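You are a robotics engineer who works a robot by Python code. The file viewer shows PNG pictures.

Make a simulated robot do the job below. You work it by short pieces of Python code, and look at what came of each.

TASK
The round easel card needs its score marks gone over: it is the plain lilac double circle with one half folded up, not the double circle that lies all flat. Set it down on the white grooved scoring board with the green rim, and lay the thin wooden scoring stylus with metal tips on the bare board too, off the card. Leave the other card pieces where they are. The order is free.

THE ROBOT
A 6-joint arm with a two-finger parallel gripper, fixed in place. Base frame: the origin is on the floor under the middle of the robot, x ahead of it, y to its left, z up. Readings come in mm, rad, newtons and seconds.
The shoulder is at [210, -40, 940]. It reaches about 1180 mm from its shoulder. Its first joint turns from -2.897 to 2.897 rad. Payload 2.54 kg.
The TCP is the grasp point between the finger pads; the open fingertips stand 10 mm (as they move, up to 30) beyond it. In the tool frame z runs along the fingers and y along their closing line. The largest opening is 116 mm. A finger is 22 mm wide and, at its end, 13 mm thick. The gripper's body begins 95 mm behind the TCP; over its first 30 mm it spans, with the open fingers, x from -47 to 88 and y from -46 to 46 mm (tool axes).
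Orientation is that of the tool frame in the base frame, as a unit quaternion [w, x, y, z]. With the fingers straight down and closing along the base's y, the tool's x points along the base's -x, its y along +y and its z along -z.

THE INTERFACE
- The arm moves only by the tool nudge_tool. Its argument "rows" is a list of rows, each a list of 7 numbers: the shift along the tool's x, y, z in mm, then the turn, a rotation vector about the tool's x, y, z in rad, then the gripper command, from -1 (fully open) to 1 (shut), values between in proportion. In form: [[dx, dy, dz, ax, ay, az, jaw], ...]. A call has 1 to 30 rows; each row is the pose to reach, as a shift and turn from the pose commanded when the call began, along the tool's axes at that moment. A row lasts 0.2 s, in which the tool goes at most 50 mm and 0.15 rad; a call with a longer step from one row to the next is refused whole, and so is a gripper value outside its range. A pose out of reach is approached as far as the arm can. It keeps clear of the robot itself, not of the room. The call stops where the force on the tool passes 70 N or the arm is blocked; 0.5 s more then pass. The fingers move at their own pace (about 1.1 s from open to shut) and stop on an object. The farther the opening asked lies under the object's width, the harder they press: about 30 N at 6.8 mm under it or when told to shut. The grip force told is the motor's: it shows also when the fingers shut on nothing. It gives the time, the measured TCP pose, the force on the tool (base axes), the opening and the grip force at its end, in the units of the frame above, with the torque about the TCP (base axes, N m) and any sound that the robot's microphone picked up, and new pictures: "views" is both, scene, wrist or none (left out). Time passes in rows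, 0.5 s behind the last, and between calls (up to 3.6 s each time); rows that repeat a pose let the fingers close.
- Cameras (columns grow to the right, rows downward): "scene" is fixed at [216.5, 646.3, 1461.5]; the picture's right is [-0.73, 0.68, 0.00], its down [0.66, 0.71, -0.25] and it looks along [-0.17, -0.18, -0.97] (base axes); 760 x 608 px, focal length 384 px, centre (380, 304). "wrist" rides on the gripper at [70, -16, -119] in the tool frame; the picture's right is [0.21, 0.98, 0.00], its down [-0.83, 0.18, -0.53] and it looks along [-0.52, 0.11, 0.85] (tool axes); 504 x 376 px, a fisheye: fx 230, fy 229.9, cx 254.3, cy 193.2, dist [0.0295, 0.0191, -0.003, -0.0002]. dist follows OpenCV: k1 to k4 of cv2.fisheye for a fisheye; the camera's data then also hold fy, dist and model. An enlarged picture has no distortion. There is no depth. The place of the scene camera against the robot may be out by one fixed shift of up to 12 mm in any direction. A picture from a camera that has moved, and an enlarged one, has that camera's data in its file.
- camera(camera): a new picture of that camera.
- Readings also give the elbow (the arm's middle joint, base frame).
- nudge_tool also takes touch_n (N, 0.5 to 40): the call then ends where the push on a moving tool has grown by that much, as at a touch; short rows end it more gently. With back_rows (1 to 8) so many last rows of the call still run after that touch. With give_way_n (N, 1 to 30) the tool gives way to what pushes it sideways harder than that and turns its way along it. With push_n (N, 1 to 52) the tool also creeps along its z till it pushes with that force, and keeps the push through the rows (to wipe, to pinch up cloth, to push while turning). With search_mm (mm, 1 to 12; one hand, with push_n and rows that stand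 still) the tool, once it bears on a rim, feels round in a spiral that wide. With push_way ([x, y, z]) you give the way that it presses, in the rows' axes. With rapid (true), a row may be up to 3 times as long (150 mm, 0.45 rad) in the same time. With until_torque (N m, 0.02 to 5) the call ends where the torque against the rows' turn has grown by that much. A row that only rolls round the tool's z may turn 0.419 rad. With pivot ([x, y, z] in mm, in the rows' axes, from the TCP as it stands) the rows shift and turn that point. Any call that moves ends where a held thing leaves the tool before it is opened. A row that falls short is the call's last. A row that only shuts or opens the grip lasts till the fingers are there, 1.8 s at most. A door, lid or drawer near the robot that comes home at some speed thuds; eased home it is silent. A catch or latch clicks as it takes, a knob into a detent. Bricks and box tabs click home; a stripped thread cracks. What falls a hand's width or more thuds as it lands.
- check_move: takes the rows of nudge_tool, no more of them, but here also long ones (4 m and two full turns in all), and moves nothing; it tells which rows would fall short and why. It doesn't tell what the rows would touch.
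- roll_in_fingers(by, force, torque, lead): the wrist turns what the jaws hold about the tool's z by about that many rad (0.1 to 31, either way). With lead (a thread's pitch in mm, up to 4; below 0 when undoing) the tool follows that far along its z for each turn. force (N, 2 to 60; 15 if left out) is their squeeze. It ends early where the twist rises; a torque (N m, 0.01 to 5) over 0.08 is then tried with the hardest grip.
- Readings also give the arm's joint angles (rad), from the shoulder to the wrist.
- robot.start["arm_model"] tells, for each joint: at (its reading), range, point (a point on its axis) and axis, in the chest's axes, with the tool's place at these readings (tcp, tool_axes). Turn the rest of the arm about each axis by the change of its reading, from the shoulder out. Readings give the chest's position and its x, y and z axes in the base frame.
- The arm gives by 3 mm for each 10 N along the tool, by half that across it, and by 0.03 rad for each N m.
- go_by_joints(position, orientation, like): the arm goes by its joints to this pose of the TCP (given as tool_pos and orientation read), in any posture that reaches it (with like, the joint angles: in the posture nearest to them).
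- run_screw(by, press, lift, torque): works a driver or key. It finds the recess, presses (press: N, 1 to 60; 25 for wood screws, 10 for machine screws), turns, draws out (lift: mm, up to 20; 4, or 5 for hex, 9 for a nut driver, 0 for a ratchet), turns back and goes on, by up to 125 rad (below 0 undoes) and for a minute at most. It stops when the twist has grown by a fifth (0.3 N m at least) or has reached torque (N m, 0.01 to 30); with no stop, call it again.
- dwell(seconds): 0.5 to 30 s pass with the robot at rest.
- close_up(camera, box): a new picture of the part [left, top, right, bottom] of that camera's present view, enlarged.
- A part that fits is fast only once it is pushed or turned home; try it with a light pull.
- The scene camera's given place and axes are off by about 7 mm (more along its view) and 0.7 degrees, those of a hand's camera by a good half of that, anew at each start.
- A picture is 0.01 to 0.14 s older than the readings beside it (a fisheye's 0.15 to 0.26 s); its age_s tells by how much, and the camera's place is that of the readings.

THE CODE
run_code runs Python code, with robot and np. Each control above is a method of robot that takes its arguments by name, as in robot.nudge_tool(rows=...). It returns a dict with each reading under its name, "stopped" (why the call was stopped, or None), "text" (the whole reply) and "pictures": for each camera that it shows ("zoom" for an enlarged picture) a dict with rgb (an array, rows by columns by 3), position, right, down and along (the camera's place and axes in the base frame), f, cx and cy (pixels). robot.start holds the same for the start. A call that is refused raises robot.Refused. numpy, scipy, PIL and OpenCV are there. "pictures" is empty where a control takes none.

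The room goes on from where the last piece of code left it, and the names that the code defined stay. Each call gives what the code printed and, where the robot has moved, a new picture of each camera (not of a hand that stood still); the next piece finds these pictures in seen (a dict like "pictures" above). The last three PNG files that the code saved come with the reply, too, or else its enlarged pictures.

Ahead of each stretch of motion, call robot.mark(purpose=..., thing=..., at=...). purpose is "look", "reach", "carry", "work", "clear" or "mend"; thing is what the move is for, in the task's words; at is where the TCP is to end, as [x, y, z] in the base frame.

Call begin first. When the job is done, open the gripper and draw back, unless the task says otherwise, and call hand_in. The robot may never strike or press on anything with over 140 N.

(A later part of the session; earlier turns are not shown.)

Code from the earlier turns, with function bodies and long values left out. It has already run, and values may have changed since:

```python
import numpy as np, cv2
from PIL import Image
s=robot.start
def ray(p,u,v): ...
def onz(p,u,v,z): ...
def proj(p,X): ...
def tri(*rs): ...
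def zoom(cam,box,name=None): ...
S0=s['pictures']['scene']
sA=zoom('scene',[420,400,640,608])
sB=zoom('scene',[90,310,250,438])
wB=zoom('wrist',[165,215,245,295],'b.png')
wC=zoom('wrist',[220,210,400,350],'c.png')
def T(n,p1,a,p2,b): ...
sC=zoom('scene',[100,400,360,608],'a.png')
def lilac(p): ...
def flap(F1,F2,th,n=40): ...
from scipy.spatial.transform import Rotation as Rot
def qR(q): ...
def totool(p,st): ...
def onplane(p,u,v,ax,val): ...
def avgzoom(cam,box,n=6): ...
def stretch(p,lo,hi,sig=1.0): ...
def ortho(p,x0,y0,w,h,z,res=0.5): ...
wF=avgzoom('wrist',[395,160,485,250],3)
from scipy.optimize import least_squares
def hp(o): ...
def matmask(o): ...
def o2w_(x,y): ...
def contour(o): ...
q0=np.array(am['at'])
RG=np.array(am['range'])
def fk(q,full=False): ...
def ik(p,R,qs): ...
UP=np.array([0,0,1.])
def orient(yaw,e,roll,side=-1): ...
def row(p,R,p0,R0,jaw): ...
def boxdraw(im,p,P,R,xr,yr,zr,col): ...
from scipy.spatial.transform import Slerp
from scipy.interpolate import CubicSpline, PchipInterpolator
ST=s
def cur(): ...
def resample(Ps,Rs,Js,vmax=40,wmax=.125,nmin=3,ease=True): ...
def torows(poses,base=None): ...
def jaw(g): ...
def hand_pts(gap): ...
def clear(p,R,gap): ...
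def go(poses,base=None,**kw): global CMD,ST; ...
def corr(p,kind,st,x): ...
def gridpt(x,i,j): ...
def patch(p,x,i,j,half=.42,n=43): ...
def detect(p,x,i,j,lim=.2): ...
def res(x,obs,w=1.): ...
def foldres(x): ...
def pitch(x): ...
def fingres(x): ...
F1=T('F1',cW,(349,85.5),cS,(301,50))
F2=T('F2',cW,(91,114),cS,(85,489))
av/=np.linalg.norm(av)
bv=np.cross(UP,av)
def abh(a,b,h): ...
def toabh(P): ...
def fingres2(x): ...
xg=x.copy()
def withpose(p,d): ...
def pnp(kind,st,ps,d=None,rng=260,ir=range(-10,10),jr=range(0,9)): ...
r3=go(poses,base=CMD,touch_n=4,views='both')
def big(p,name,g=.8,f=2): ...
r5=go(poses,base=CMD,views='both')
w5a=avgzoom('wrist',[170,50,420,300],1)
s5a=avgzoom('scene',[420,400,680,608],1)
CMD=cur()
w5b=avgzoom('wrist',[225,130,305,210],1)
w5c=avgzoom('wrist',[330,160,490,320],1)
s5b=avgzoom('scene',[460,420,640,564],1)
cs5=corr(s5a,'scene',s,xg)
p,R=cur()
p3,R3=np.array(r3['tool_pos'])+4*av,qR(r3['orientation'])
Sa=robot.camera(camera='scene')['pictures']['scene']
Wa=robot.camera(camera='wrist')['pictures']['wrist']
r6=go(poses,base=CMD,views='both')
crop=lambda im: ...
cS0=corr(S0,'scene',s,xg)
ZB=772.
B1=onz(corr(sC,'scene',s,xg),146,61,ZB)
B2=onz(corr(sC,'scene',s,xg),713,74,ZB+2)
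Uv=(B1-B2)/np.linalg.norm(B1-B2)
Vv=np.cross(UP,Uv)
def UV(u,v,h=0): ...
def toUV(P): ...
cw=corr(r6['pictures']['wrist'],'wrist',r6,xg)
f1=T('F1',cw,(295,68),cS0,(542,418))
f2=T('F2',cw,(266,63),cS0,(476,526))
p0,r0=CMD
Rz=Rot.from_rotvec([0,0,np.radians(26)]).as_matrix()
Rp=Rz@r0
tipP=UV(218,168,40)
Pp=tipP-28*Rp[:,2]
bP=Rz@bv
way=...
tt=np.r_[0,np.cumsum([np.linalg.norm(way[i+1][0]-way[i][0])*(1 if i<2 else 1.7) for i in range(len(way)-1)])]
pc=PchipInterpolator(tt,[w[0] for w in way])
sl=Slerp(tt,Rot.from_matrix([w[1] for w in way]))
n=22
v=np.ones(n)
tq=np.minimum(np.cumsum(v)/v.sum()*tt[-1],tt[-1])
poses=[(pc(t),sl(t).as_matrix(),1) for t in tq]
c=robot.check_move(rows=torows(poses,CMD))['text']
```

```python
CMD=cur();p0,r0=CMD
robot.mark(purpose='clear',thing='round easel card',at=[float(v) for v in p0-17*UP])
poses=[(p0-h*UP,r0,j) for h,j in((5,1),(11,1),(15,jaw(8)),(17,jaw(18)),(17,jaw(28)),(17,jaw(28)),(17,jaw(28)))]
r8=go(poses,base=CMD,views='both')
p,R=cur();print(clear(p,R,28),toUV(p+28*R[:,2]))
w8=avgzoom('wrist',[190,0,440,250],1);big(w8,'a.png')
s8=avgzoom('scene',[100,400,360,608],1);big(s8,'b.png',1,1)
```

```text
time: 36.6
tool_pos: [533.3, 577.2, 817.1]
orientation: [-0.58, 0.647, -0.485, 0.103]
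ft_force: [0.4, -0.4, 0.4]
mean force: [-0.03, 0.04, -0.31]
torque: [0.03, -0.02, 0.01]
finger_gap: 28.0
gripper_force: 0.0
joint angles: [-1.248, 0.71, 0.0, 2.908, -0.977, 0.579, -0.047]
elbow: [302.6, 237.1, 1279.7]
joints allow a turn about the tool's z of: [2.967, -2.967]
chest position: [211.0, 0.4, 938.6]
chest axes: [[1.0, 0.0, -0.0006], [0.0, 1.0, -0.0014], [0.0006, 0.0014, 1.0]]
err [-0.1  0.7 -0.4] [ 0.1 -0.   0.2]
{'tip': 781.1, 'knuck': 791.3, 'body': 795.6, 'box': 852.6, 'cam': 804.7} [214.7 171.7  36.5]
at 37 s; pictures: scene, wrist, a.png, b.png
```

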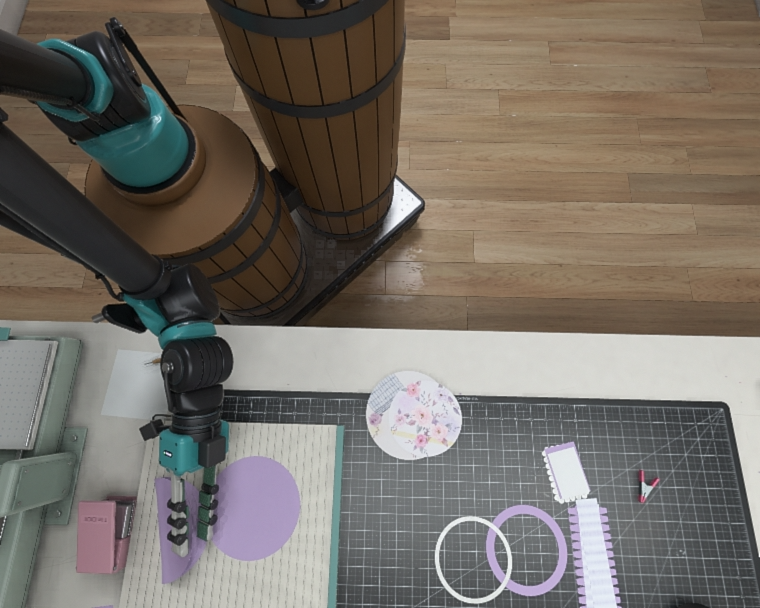

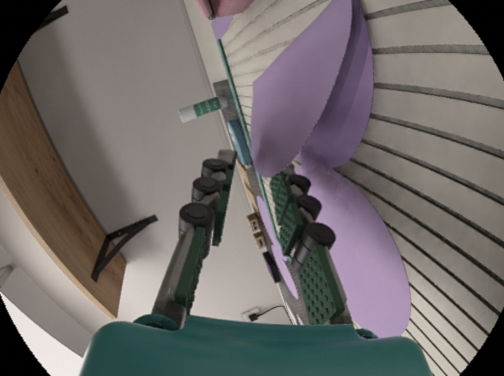

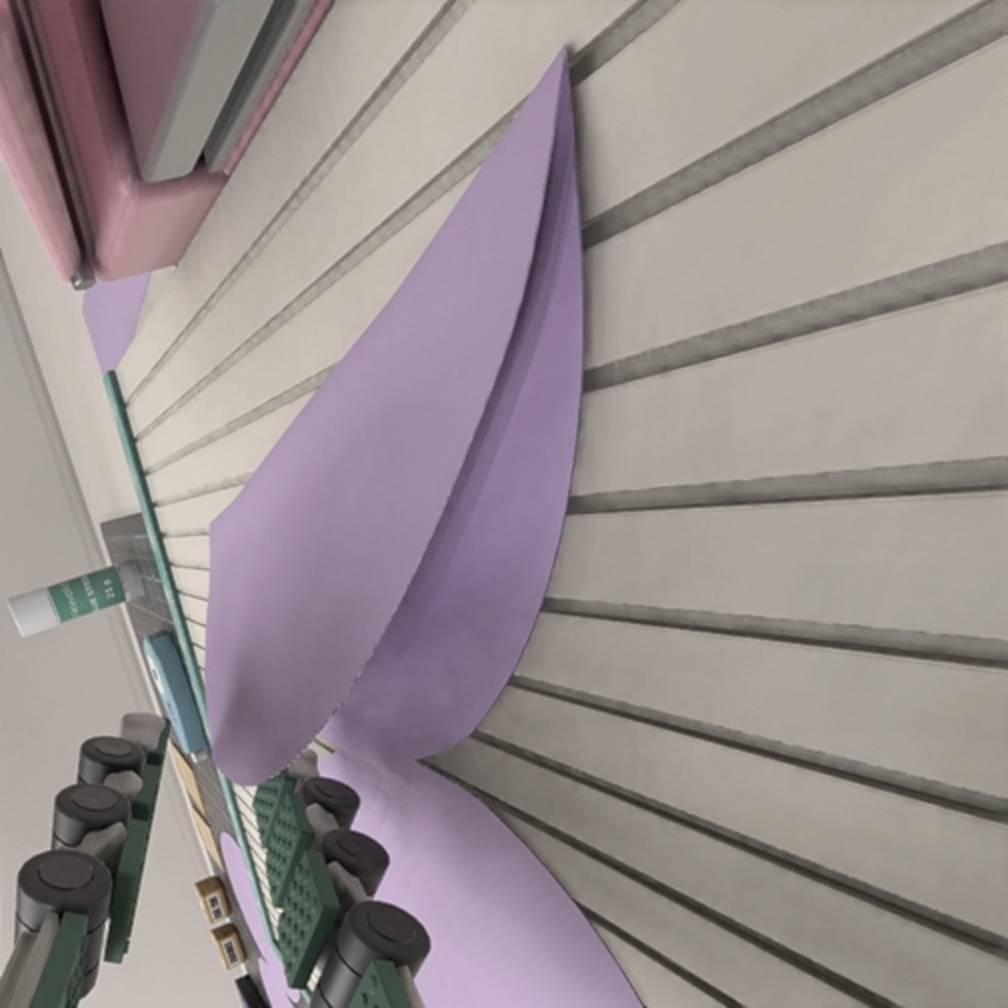

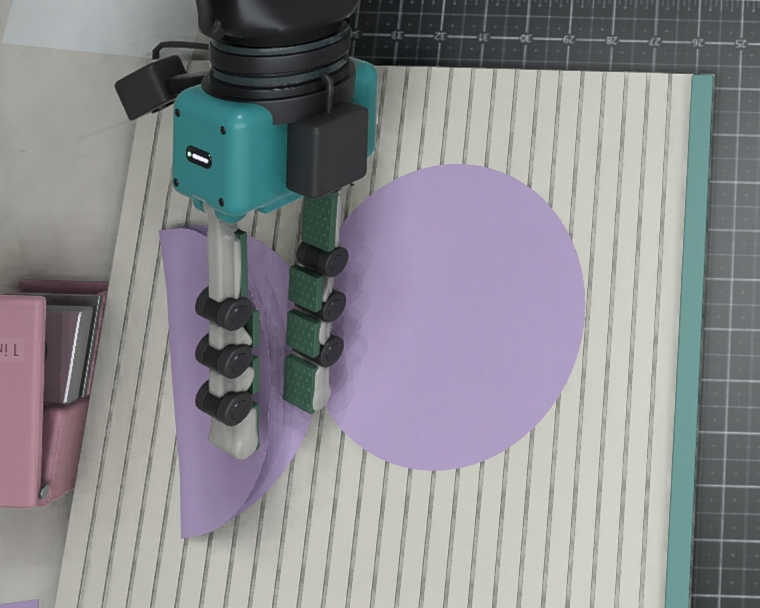

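```python
cB=corr(sB,'scene',s,xg);cWB=corr(wB,'wrist',s,xg)
tL=T('tipL',cB,(259,258),cWB,(175.5,274));tR=T('tipR',cB,(579.5,173.5),cWB,(330,121))
T('paper1',cB,(133,187),cWB,(48,278));T('paper2',cB,(51,497),cWB,(198,411));T('board c',cB,(286,526),cWB,(356,372));T('matgrid',cB,(495,408),cWB,(413,255))
SC=(tL+tR)/2;sd=(tR-tL)*[1,1,0];sd/=np.linalg.norm(sd);print(SC,np.degrees(np.arctan2(sd[1],sd[0])))
def down(xaz):
    xx=np.array([np.cos(np.radians(xaz)),np.sin(np.radians(xaz)),0]);z=-UP;return np.c_[xx,np.cross(z,xx),z]
RG[3]=[.2,2.9]
p0,r0=CMD;print(r0)
qn=np.array(ST['joint angles']);qn[3]-=qn[1]-q0[1]
for az in(152,-28):
    Rs_=down(az);q,e=ik(SC+[0,0,90],Rs_,[-1,0,0,2.5,0,1,1.5 if az>0 else -1.5]);print(az,np.round(q,2).tolist(),e,Rot.from_matrix(r0.T@Rs_).magnitude())
    print(robot.check_move(rows=[row(np.r_[SC[:2],793],Rs_,p0,r0,.5)])['text'])
```

```text
tipL [468.7 302.6 763.1] [0. 0.]
tipR [362.1 359.9 762.6] [0.1 0.1]
paper1 [490.4 244.1 757.2] [0.2 0.2]
paper2 [577.  318.7 756.4] [0.3 0.3]
board c [514.4 391.7 768.8] [0.1 0.1]
matgrid [438.3 406.8 760.1] [0.1 0.1]
[415.4 331.2 762.8] 151.73093357205917
[[ 0.5 -0.5  0.7]
 [-0.7  0.1  0.6]
 [-0.4 -0.8 -0.3]]
152 [-1.07, 0.05, 0.0, 2.12, -0.0, 1.16, 1.55] 5.378436995758083e-13 2.499941450194133
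every row is in reach
-28 [-1.07, 0.05, 0.0, 2.12, -0.0, 1.16, -1.59] 5.670680209334063e-13 1.4618849986280928
every row is in reach
at 37 s; pictures: scene, wrist
```

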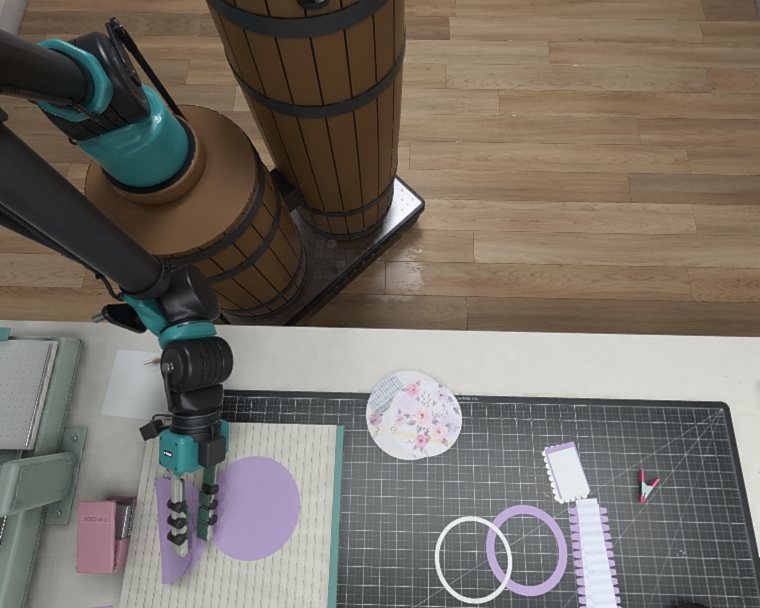

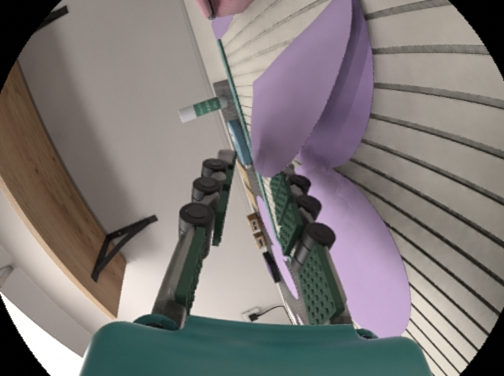

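```python
def spline(way,n,wts=None,jaws=None):
    d=[max(np.linalg.norm(way[i+1][0]-way[i][0]),300*Rot.from_matrix(way[i][1].T@way[i+1][1]).magnitude())*(wts[i] if wts else 1) for i in range(len(way)-1)]
    tt=np.r_[0,np.cumsum(d)]
    pc=PchipInterpolator(tt,[w[0] for w in way]);Rr=way[0][1]
    rc=PchipInterpolator(tt,[Rot.from_matrix(w[1]@Rr.T).as_rotvec() for w in way])
    v=np.ones(n);v[:2]=(.4,.75);v[-2:]=(.7,.35);tq=np.minimum(np.cumsum(v)/v.sum()*tt[-1],tt[-1])
    ps=[(pc(t),Rot.from_rotvec(rc(t)).as_matrix()@Rr,float(np.interp(t,tt,[w[2] for w in way]))) for t in tq]
    al=[way[0]]+ps
    print('max step',max(np.linalg.norm(al[i+1][0]-al[i][0]) for i in range(n)),max(Rot.from_matrix(al[i][1].T@al[i+1][1]).magnitude() for i in range(n)))
    return ps
def mixR(Ra,Rb,t): return Slerp([0,1],Rot.from_matrix([Ra,Rb]))(t).as_matrix()
Rs_=down(-28.3);p0,r0=CMD;j=jaw(28)
Hs=np.r_[SC[:2],845.]
way=[(p0,r0,j),(p0-26*r0[:,0],r0,j),(p0-42*r0[:,0]+55*UP-8*Vv,mixR(r0,Rs_,.08),j),((p0+Hs)/2+[-15,10,85],mixR(r0,Rs_,.55),j),(Hs+[3,14,28],mixR(r0,Rs_,.96),j),(Hs,Rs_,j)]
poses=spline(way,19,[2,1.4,1,1,1.5])
c=robot.check_move(rows=torows(poses,CMD))['text'];print(c)
if 'every row' in c:
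    robot.mark(purpose='clear',thing='round easel card',at=[float(v) for v in poses[4][0]])
    ra=go(poses[:5],base=CMD)
    robot.mark(purpose='reach',thing='scoring stylus',at=[float(SC[0]),float(SC[1]),789.])
    r9=go(poses[5:],base=CMD,views='both')
```

```text
max step 30.783533376895107 0.12812684865882779
every row is in reach
time: 38.1
tool_pos: [505.5, 601.4, 889.9]
orientation: [-0.542, 0.688, -0.474, 0.096]
ft_force: [0.0, 0.1, 0.1]
torque: [0.01, 0.01, 0.01]
finger_gap: 28.0
gripper_force: 0.1
joint angles: [-1.293, 0.485, 0.0, 2.635, -0.841, 0.634, -0.195]
elbow: [266.2, 160.0, 1333.1]
joints allow a turn about the tool's z of: [3.142, -2.793]
chest position: [210.9, 0.2, 938.6]
chest axes: [[1.0, 0.0, -0.0006], [0.0, 1.0, -0.0012], [0.0006, 0.0012, 1.0]]
err [-1.5 -0.9  0.1] [-0.1  0.   0.3]
time: 41.3
tool_pos: [415.1, 331.3, 843.9]
orientation: [-0.003, 0.97, -0.242, 0.0]
ft_force: [-0.5, 0.3, -0.1]
torque: [0.0, -0.02, -0.01]
finger_gap: 28.0
gripper_force: 0.0
joint angles: [-1.066, 0.124, 0.0, 2.402, 0.002, 1.564, -1.585]
elbow: [237.8, 5.6, 1382.2]
joints allow a turn about the tool's z of: [4.538, -1.396]
chest position: [210.0, -0.5, 939.9]
chest axes: [[1.0, 0.0, -0.0006], [0.0, 1.0, -0.0006], [0.0006, 0.0006, 1.0]]
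err [-0.3  0.1 -1.1] [ 0.3 -0.1  0.3]
at 41 s; pictures: scene, wrist
```

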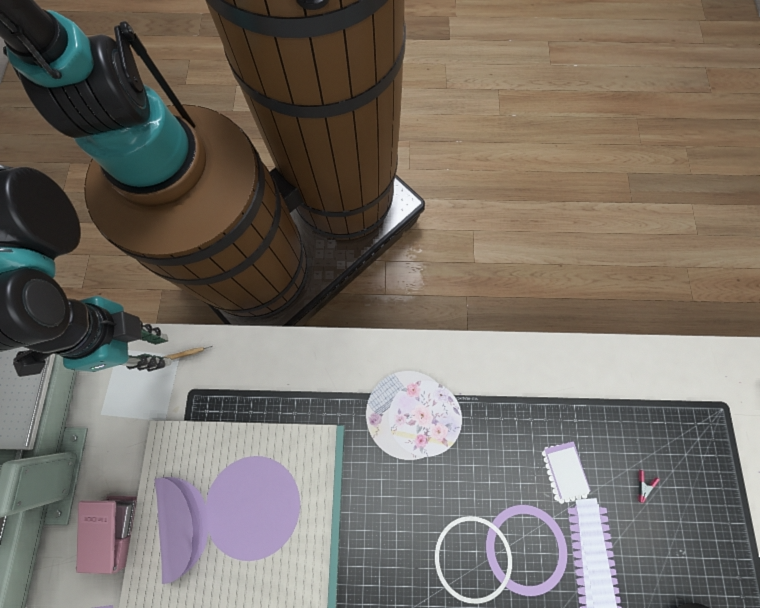

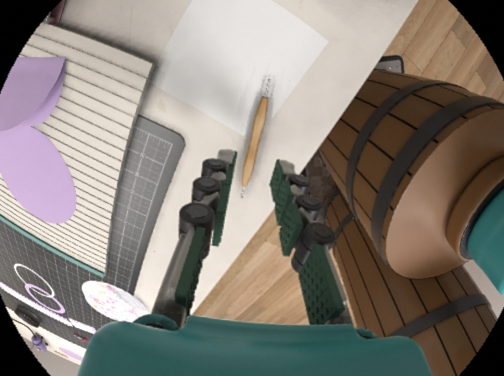

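```python
w9=avgzoom('wrist',[185,65,325,205],2);big(w9,'a.png',1)
w9b=avgzoom('wrist',[100,90,220,290],2);big(w9b,'b.png',1)
s9=avgzoom('scene',[100,305,220,401],1);big(s9,'c.png',.8,1)
```

```text
at 41 s; pictures: a.png, b.png, c.png
```

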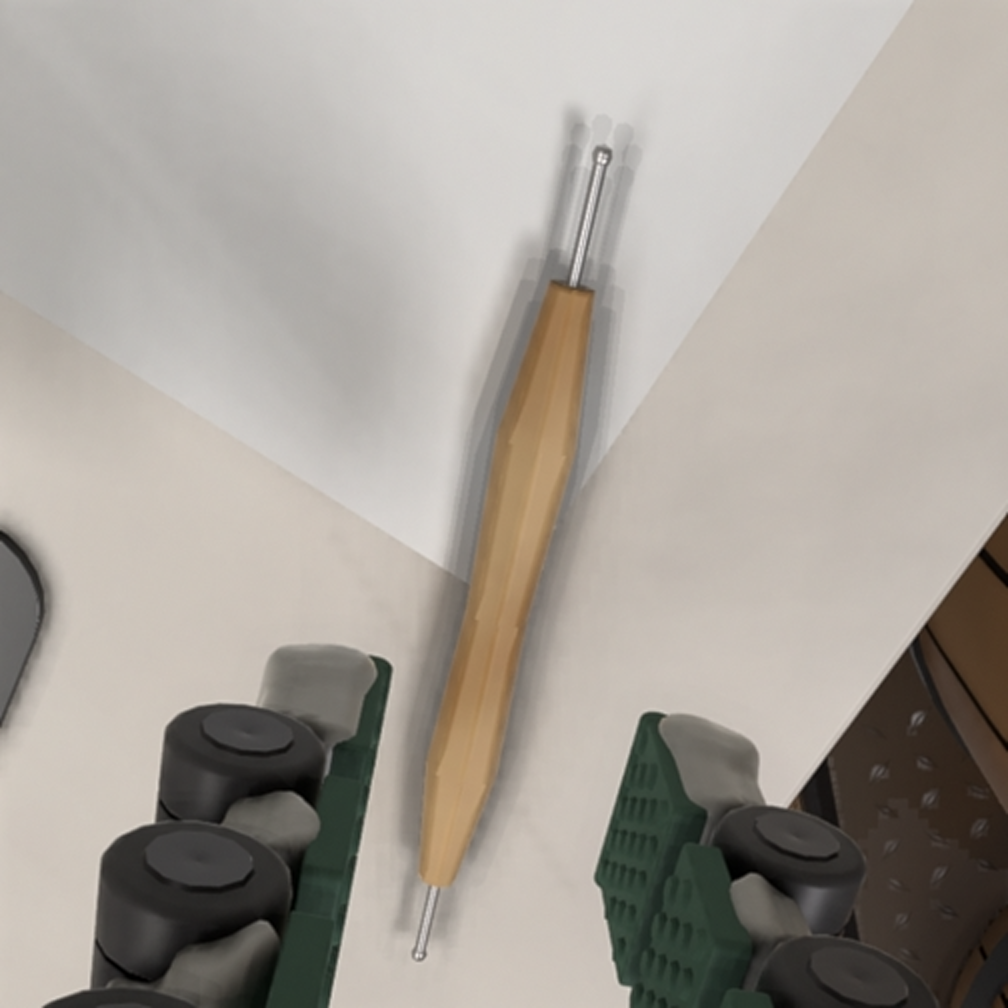

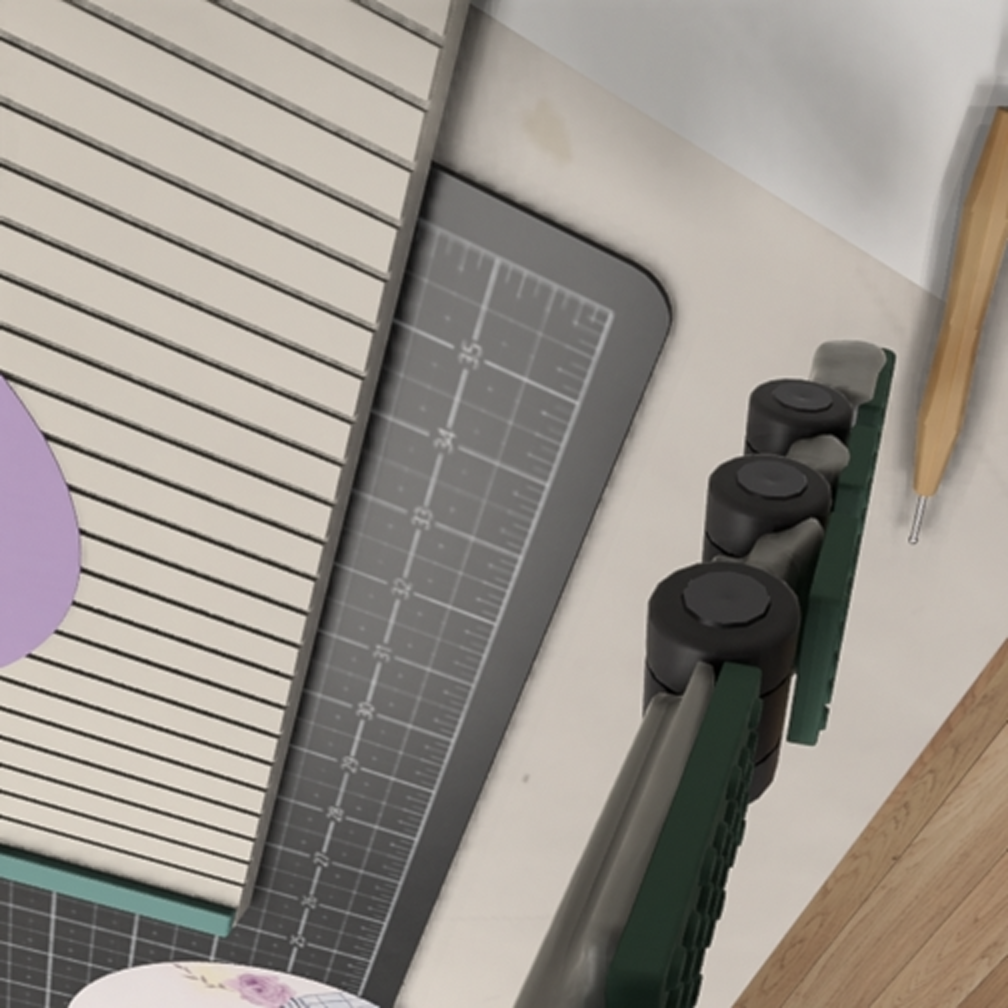

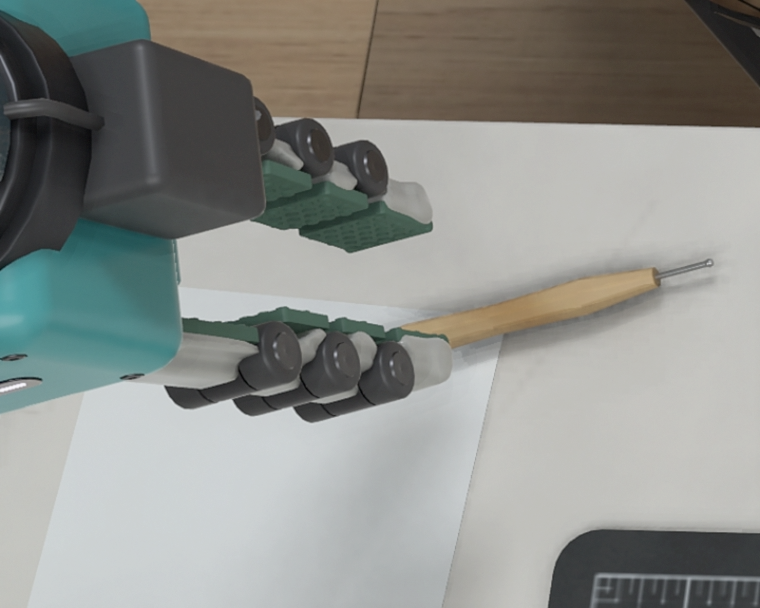

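```python
c9=corr(w9,'wrist',r9,xg);c9b=corr(w9b,'wrist',r9,xg);cs9=corr(s9,'scene',s,xg)
a1=T('tipL',c9,(602/2,156/2),cB,(259,258));a2=T('tipR',c9,(419/2,955/2),cB,(579.5,173.5))
T('tipL w',c9,(602/2,156/2),cWB,(175.5,274));T('tipR w',c9,(419/2,955/2),cWB,(330,121))
T('matgrid',c9b,(612/2,313/2),cB,(495,408));T('35',c9b,(470/2,354/2),cB,(555,481));print(gridpt(xg,20,0),gridpt(xg,21,-1))
T('boardc2',c9b,(229/2,936/2),corr(sC,'scene',s,xg),(713,74))
p,R=cur()
for uvw,uvs in(((597,880),(432,230)),((645,715),(350,252))):
    q=T('pad',c9,(uvw[0]/2,uvw[1]/2),cs9,uvs);print(R.T@(q-p))
SC2=(a1+a2)/2;d=a1-a2;print(SC2,np.degrees(np.arctan2(d[1],d[0])),R.T@(SC2-p))
```

```text
tipL [468.  304.  765.6] [0.4 0.4]
tipR [362.1 360.8 764. ] [0.4 0.4]
tipL w [468.  303.4 763.6] [0.8 0.8]
tipR w [361.8 360.6 763.1] [0.7 0.7]
matgrid [437.9 407.9 762.2] [0.4 0.4]
35 [437.7 443.9 761.8] [0.5 0.5]
[437.1 443.9 762.2] [437.2 407.9 762.2]
boardc2 [280.1 624.9 773. ] [0.7 0.7]
pad [398.3 324.9 816.1] [0.5 0.5]
[-11.8  13.7  27.7]
pad [417.5 314.7 816. ] [0.5 0.5]
[ 9.9 13.7 27.8]
[415.1 332.4 764.8] -28.167602885887007 [-0.4 -0.5 79.1]
at 41 s; pictures: none, as the robot has not moved
```

```python
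p0,r0=CMD;pm,_=cur()
tgt=np.array([SC2[0],SC2[1]-.3,791.8])+(p0-pm)*[1,1,.5]
poses=[(p0+(tgt-p0)*t,r0,jaw(g)) for t,g in((.15,28),(.42,27),(.68,25),(.87,23),(.97,22),(1,22))]
rb=go(poses,base=CMD)
if abs(rb['ft_force'][2])<3:
    p0,r0=CMD
    r10=go([(p0,r0,jaw(4.5))],base=CMD,views='both')
    w10=avgzoom('wrist',[170,70,350,250],1);big(w10,'a.png',.8)
```

```text
time: 42.9
tool_pos: [415.5, 330.7, 791.9]
orientation: [-0.003, 0.97, -0.242, 0.0]
ft_force: [-1.2, 0.0, -0.1]
torque: [-0.02, -0.01, 0.02]
finger_gap: 22.8
gripper_force: 0.1
joint angles: [-1.065, 0.251, 0.0, 2.576, 0.002, 1.566, -1.587]
elbow: [263.5, 56.1, 1370.1]
joints allow a turn about the tool's z of: [4.538, -1.396]
chest position: [210.1, -0.4, 939.9]
chest axes: [[1.0, 0.0, -0.0006], [0.0, 1.0, -0.0007], [0.0006, 0.0007, 1.0]]
err [ 0.1 -1.3 -0.4] [ 0.3 -0.1  0.3]
time: 43.9
tool_pos: [415.7, 331.2, 791.6]
orientation: [-0.002, 0.97, -0.242, -0.001]
ft_force: [0.6, 0.1, -0.6]
mean force: [-0.21, -0.19, 0.03]
torque: [0.02, -0.02, 0.0]
finger_gap: 8.9
gripper_force: 21.8
joint angles: [-1.065, 0.255, 0.0, 2.576, 0.003, 1.567, -1.587]
elbow: [262.2, 57.8, 1370.6]
joints allow a turn about the tool's z of: [4.538, -1.396]
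chest position: [210.1, -0.4, 939.9]
chest axes: [[1.0, 0.0, -0.0006], [0.0, 1.0, -0.0007], [0.0006, 0.0007, 1.0]]
err [ 0.3 -0.8 -0.7] [0.3 0.1 0.3]
at 44 s; pictures: scene, wrist, a.png
```

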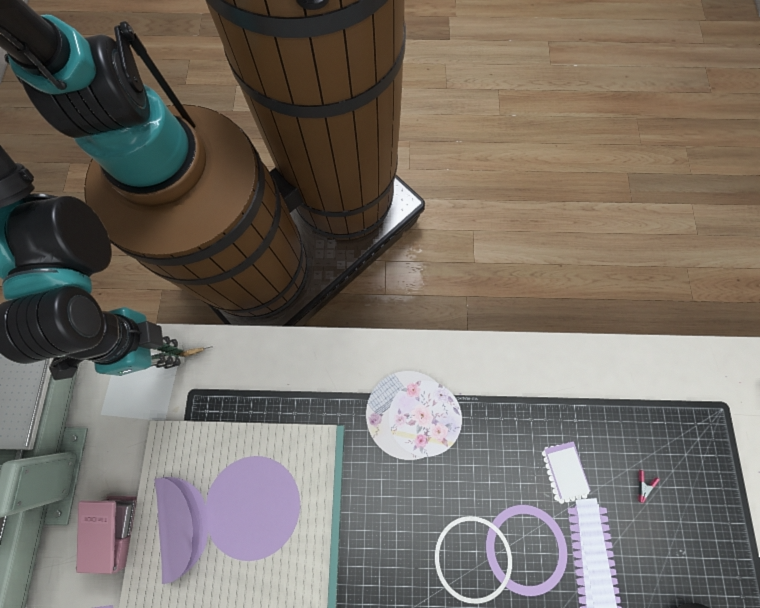

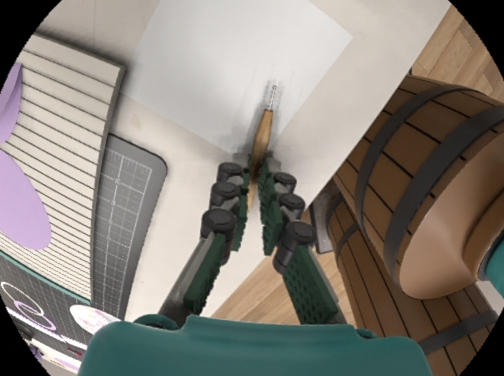

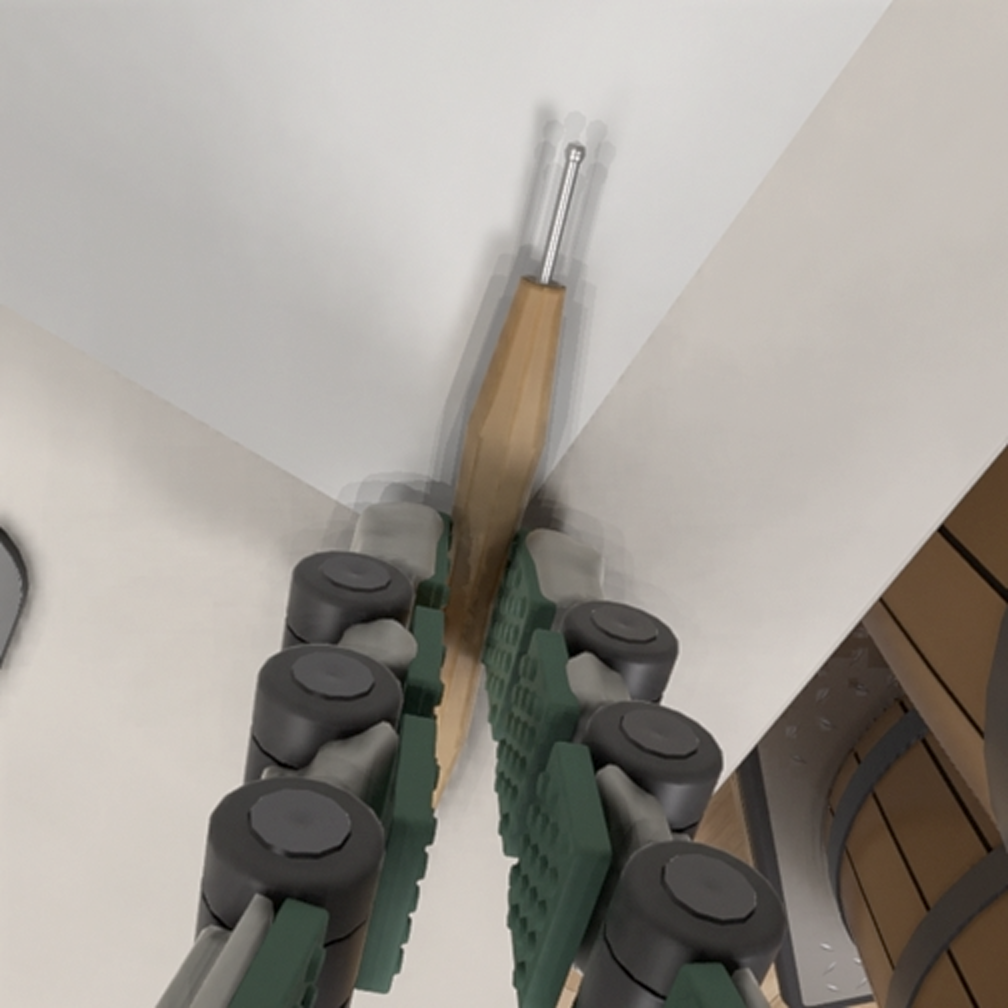

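```python
Sn=corr(r10['pictures']['scene'],'scene',s,xg)
for uv in[(156,478),(162,584),(248,561),(300,508),(255,456),(205,505)]: print(uv,toUV(onz(Sn,*uv,771)))
cwc=corr(wC,'wrist',s,xg)
for uv in[(353,243),(143,314)]: print('far corner',toUV(onz(cwc,*uv,771)))
p0,r0=CMD;Rq=down(-44.7);Q=UV(125,264);Q[2]=802.;jg=jaw(4.5)
way=[(p0,r0,jg),(p0+[0,2,30],r0,jg),(p0+(Q-p0)*[.2,.2,0]+75*UP,mixR(r0,Rq,.2),jg),(p0+(Q-p0)*[.8,.8,0]+78*UP,mixR(r0,Rq,.85),jg),(Q+[0,-1,32],Rq,jg),(Q+12*UP,Rq,jg)]
poses=spline(way,17,[2,1,1,1,2])
c=robot.check_move(rows=torows(poses,CMD))['text'];print(c,Q)
if 'every row' in c:
    robot.mark(purpose='carry',thing='scoring stylus',at=[float(v) for v in Q])
    r11=go(poses,base=CMD,views='both')
    w11=avgzoom('wrist',[130,40,390,300],1);big(w11,'a.png',.9)
```

```text
(156, 478) [304.6  89.2  -1. ]
(162, 584) [269.8 239.2  -1. ]
(248, 561) [140.6 205.1  -1. ]
(300, 508) [ 65.1 128.4  -1. ]
(255, 456) [145.6  51.9  -1. ]
(205, 505) [218.6 127.5  -1. ]
far corner [  2.9 329.5  -1. ]
far corner [328.6 331.1  -1. ]
max step 42.70623372179197 0.028480040890224455
every row is in reach [554.1 724.1 802. ]
time: 47.7
tool_pos: [553.6, 725.0, 813.8]
orientation: [0.0, 0.926, -0.377, 0.0]
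ft_force: [0.8, 0.8, -0.5]
torque: [0.02, 0.01, 0.0]
finger_gap: 8.9
gripper_force: 21.4
joint angles: [-1.148, 0.96, 0.0, 1.918, 0.002, 1.569, -1.22]
elbow: [361.7, 290.8, 1196.2]
joints allow a turn about the tool's z of: [4.189, -1.745]
chest position: [210.6, 1.9, 939.3]
chest axes: [[1.0, 0.0001, -0.0007], [-0.0001, 1.0, -0.0021], [0.0007, 0.0021, 1.0]]
err [-0.5  0.9 -0.2] [-0.  -0.   0.4]
at 48 s; pictures: scene, wrist, a.png
```

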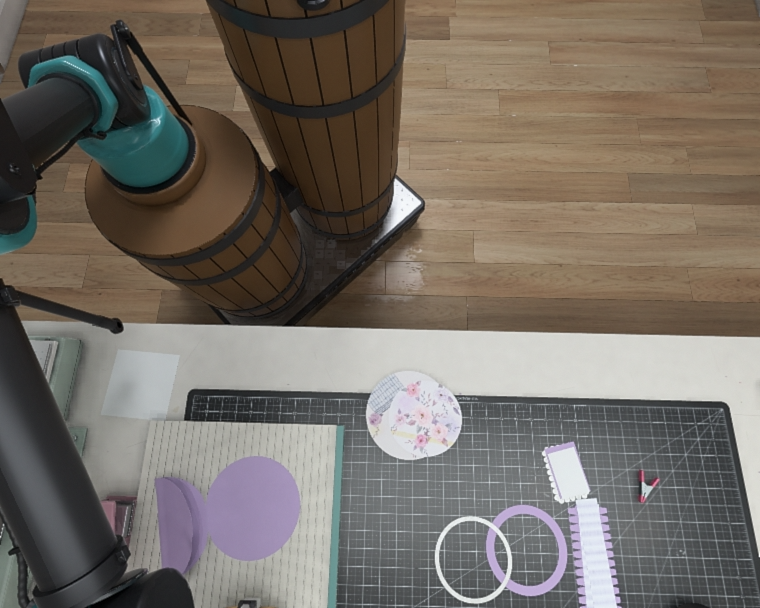

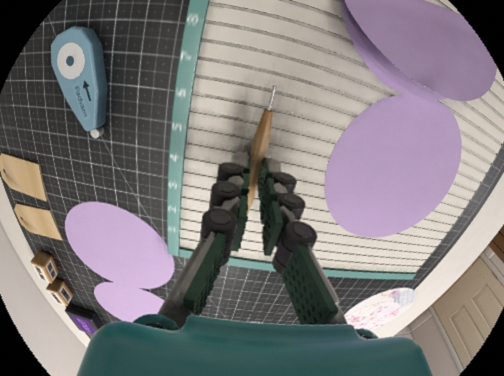

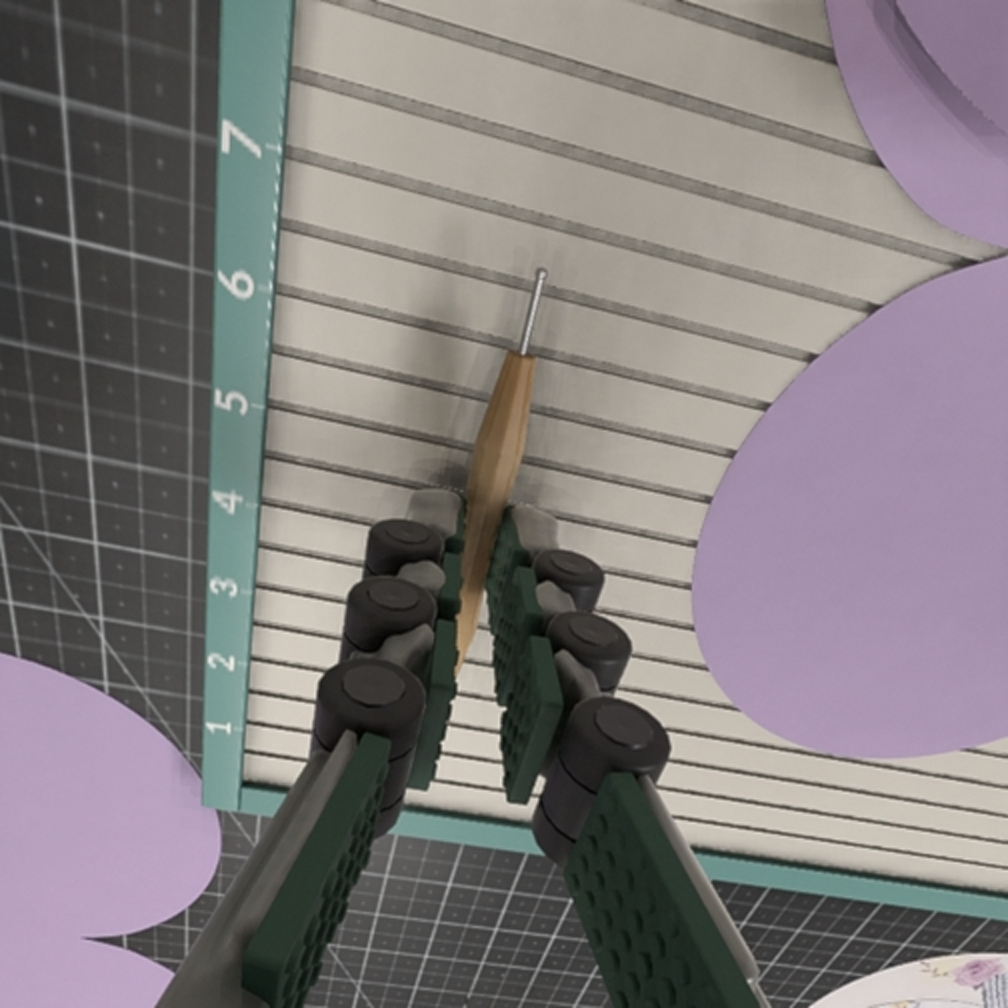

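```python
p0,r0=CMD
rc=go([(p0-h*UP,r0,jg) for h in(4,8,10,11.5,12.5,13.5,14.5,15.5)],base=CMD,touch_n=2.5)
if rc['stopped']: CMD=cur()
print(rc['stopped'])
```

```text
time: 49.2
tool_pos: [553.0, 724.8, 802.9]
orientation: [0.0, 0.926, -0.377, -0.001]
ft_force: [-0.1, -0.4, 0.2]
torque: [0.03, 0.01, 0.03]
finger_gap: 8.9
gripper_force: 21.7
joint angles: [-1.148, 0.97, 0.0, 1.936, 0.002, 1.569, -1.218]
elbow: [362.6, 292.5, 1191.2]
joints allow a turn about the tool's z of: [4.189, -1.745]
chest position: [210.6, 1.9, 939.3]
chest axes: [[1.0, 0.0, -0.0007], [0.0, 1.0, -0.0021], [0.0007, 0.0021, 1.0]]
stopped in row 5: the force on the tool changed by as much as was asked; the commanded pose now lies on the row's line, as far along as the tool got
err [-1.1  0.7  4.4] [0.  0.1 0.4]
stopped in row 5: the force on the tool changed by as much as was asked; the commanded pose now lies on the row's line, as far along as the tool got
at 49 s; pictures: scene, wrist
```

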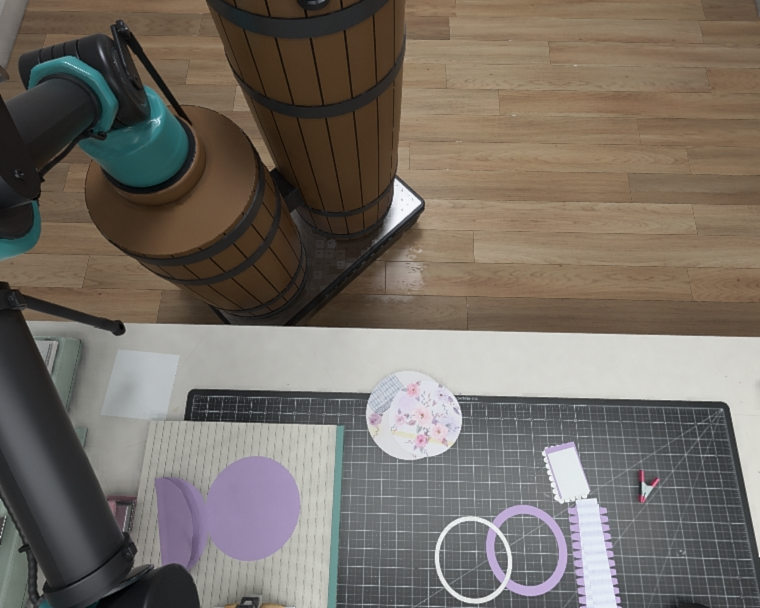

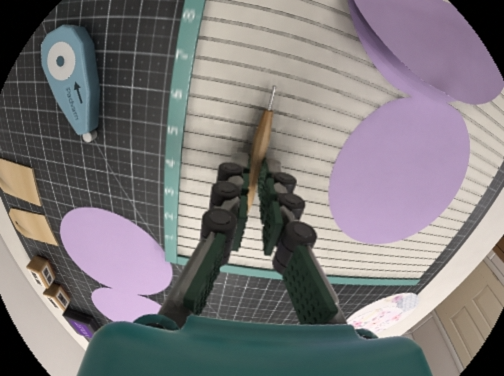

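```python
sR=avgzoom('scene',[425,440,635,608],2)
cR=corr(sR,'scene',s,xg)
X0,Y0,WW,HH=0,800,400,340
o_new=ortho(cR,X0,Y0,WW,HH,763);o_old=ortho(corr(sA,'scene',s,xg),X0,Y0,WW,HH,763);o_oldw=ortho(corr(wF,'wrist',s,xg),X0,Y0,WW,HH,763)
Image.fromarray(np.hstack([o_old,o_new])).save('a.png');Image.fromarray(o_oldw).save('b.png');big(sR,'c.png',1,1.5)
```

```text
at 49 s; pictures: a.png, b.png, c.png
```

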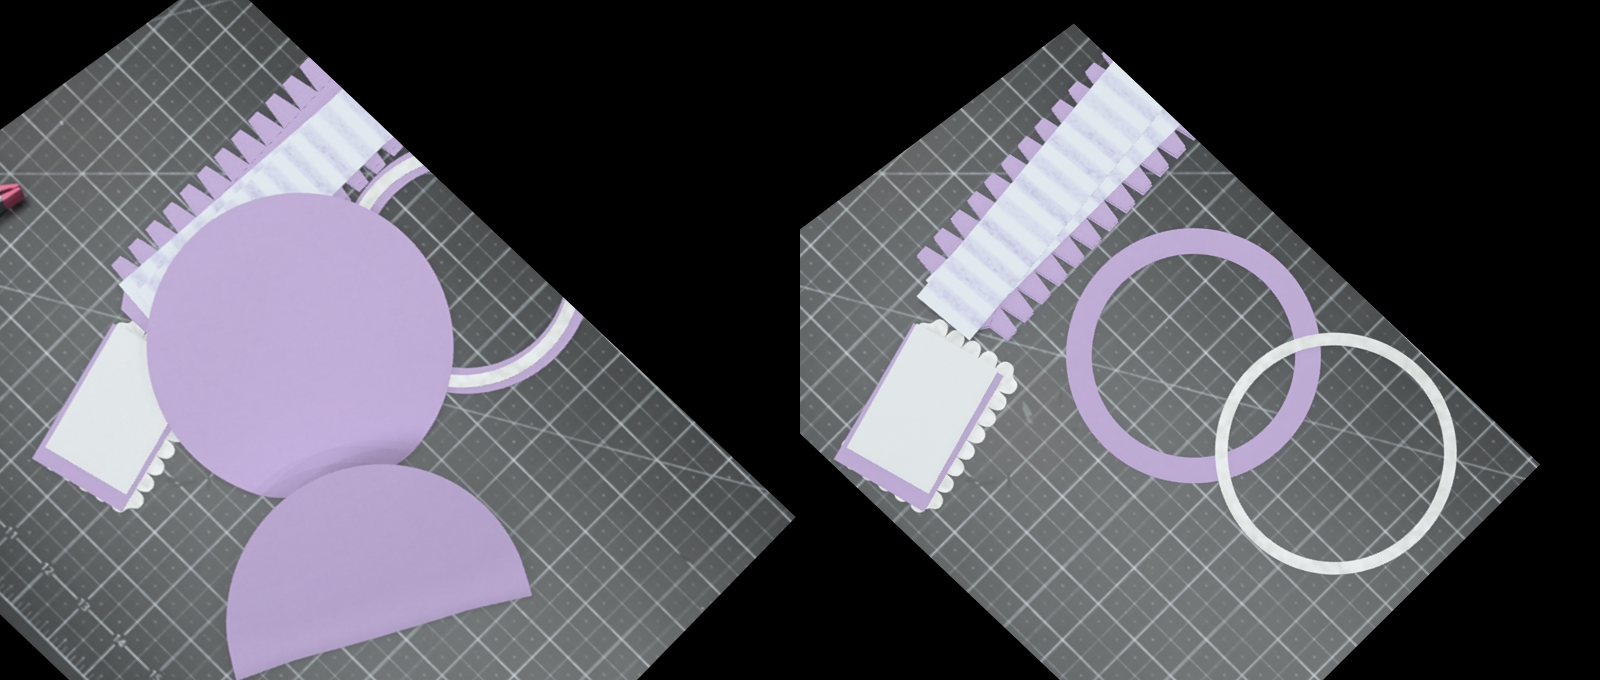

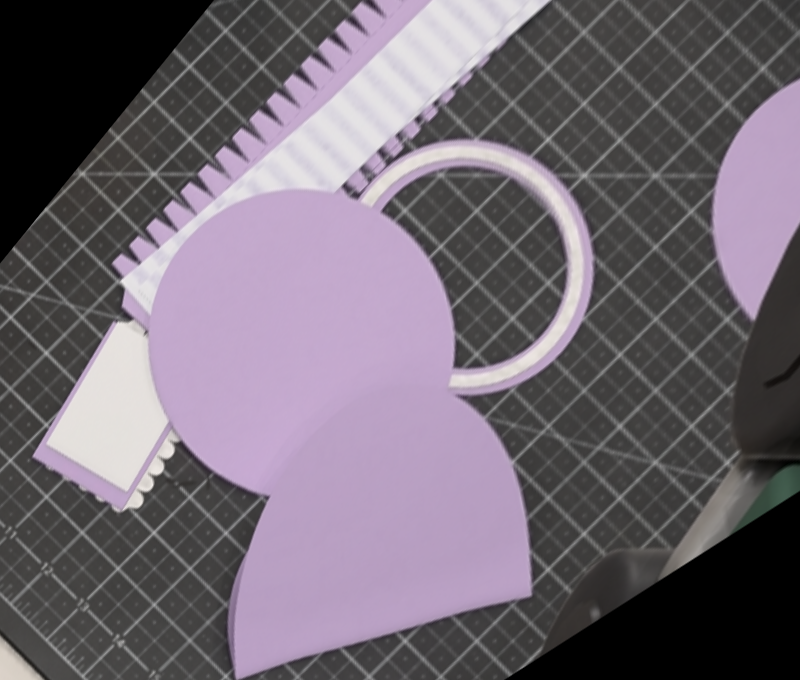

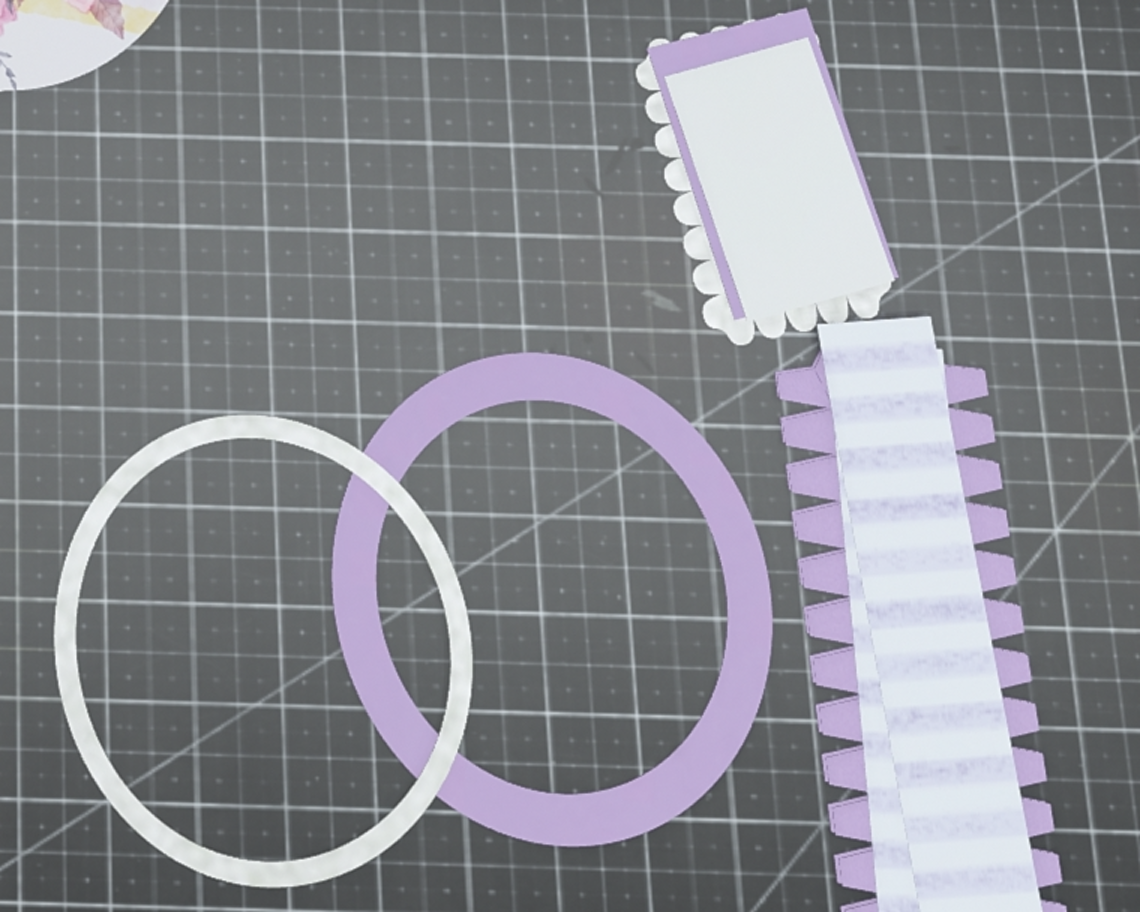

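```python
def polar(p,c,rs,z=763.5,n=360):
    a=np.radians(np.arange(n)*360/n);Rr,A=np.meshgrid(rs,a,indexing='ij')
    P=np.stack([c[0]+Rr*np.cos(A),c[1]+Rr*np.sin(A),np.full_like(A,z)],-1)
    q=proj(p,P.reshape(-1,3)).reshape(A.shape+(2,)).astype(np.float32)-.5
    return cv2.remap(p['rgb'].astype(np.float32),q[...,0],q[...,1],cv2.INTER_LINEAR)
def fitring(p,c,kind,r0,z=763.5):
    c=np.array(c,float);rs=np.arange(r0-12,r0+12,.2)
    for it in range(3):
        im=polar(p,c,rs,z,120)
        m=((im.min(2)>170)&(np.abs(im[...,2]-im[...,1])<16)) if kind=='w' else ((im[...,2]-im[...,1])>22)
        wd=m.sum(0)*.2;w0=6.2 if kind=='w' else 12.7;ok=np.abs(wd-w0)<1.8
        rm=(m*rs[:,None]).sum(0)/np.maximum(m.sum(0),1);a=np.radians(np.arange(120)*3)
        P=c+np.c_[rm*np.cos(a),rm*np.sin(a)];P=P[ok]
        rr=least_squares(lambda v:np.linalg.norm(P-v[:2],axis=1)-v[2],np.r_[c,r0],loss='soft_l1',f_scale=.3);c=rr.x[:2]
    return c,rr.x[2],int(ok.sum())
cA=corr(sA,'scene',s,xg);cwF=corr(wF,'wrist',s,xg)
C0s=fitring(cA,(233.5,1006.5),'w',57);C0w=fitring(cwF,(233.5,1006.5),'w',57);print(C0s,C0w)
sW=avgzoom('scene',[420,508,545,608],4);cWr=corr(sW,'scene',s,xg);CW=fitring(cWr,(268,913.5),'w',57)
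sL=avgzoom('scene',[465,500,590,600],4);cLr=corr(sL,'scene',s,xg);CL=fitring(cLr,(196.5,962.5),'l',57);print(CW,CL)
rs=np.arange(48,66,.25)
ims=[polar(cA,C0s[0],rs,n=1440),polar(cwF,C0w[0],rs,n=1440),polar(cWr,CW[0],rs,n=1440),polar(cLr,CL[0],rs,n=1440)]
def st_(im,band):
    g=im.mean(2);m=np.median(g[band][g[band]>150]);return np.clip((g-m)*7+128,0,255).astype(np.uint8)
Image.fromarray(np.vstack([cv2.resize(st_(im,slice(28,44)),(1440,140)) for im in ims])).save('a.png')
def prof(im):
    b=im[30:44];g=b.mean((0,2));ok=(b.min((0,2))>160)&(np.abs(b[...,2]-b[...,1]).mean(0)<14)
    from scipy.ndimage import gaussian_filter1d as gf, minimum_filter1d as mf
    ok=mf(ok.astype(float),13,mode='wrap');w=lambda s_:gf(g*ok,s_,mode='wrap')/(gf(ok,s_,mode='wrap')+1e-6)
    return (w(3)-w(50))*ok
pn=prof(ims[2])
for k in(0,1):
    po=prof(ims[k]);cc=np.array([np.sum(po*np.roll(pn,-i))/np.sqrt(np.sum(po**2)*np.sum((np.roll(pn,-i)*(po!=0))**2)) for i in range(1440)])
    pk=[i for i in np.argsort(-cc) if cc[i]>=np.roll(cc,-i+8)[:17].max()][:4];print([(i/4,round(float(cc[i]),2)) for i in pk])
```

```text
(array([ 230.8, 1006.5]), np.float64(57.277861843908376), 37) (array([ 230.6, 1006. ]), np.float64(57.226262696947146), 80)
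(array([267.5, 913.3]), np.float64(57.226015637854395), 119) (array([196.5, 962.1]), np.float64(57.28611299977156), 114)
[(np.float64(333.25), 0.96), (np.float64(296.0), 0.5), (np.float64(88.25), 0.4), (np.float64(183.0), 0.36)]
[(np.float64(333.75), 0.96), (np.float64(263.75), 0.3), (np.float64(240.0), 0.25), (np.float64(197.5), 0.21)]
at 49 s; pictures: a.png
```

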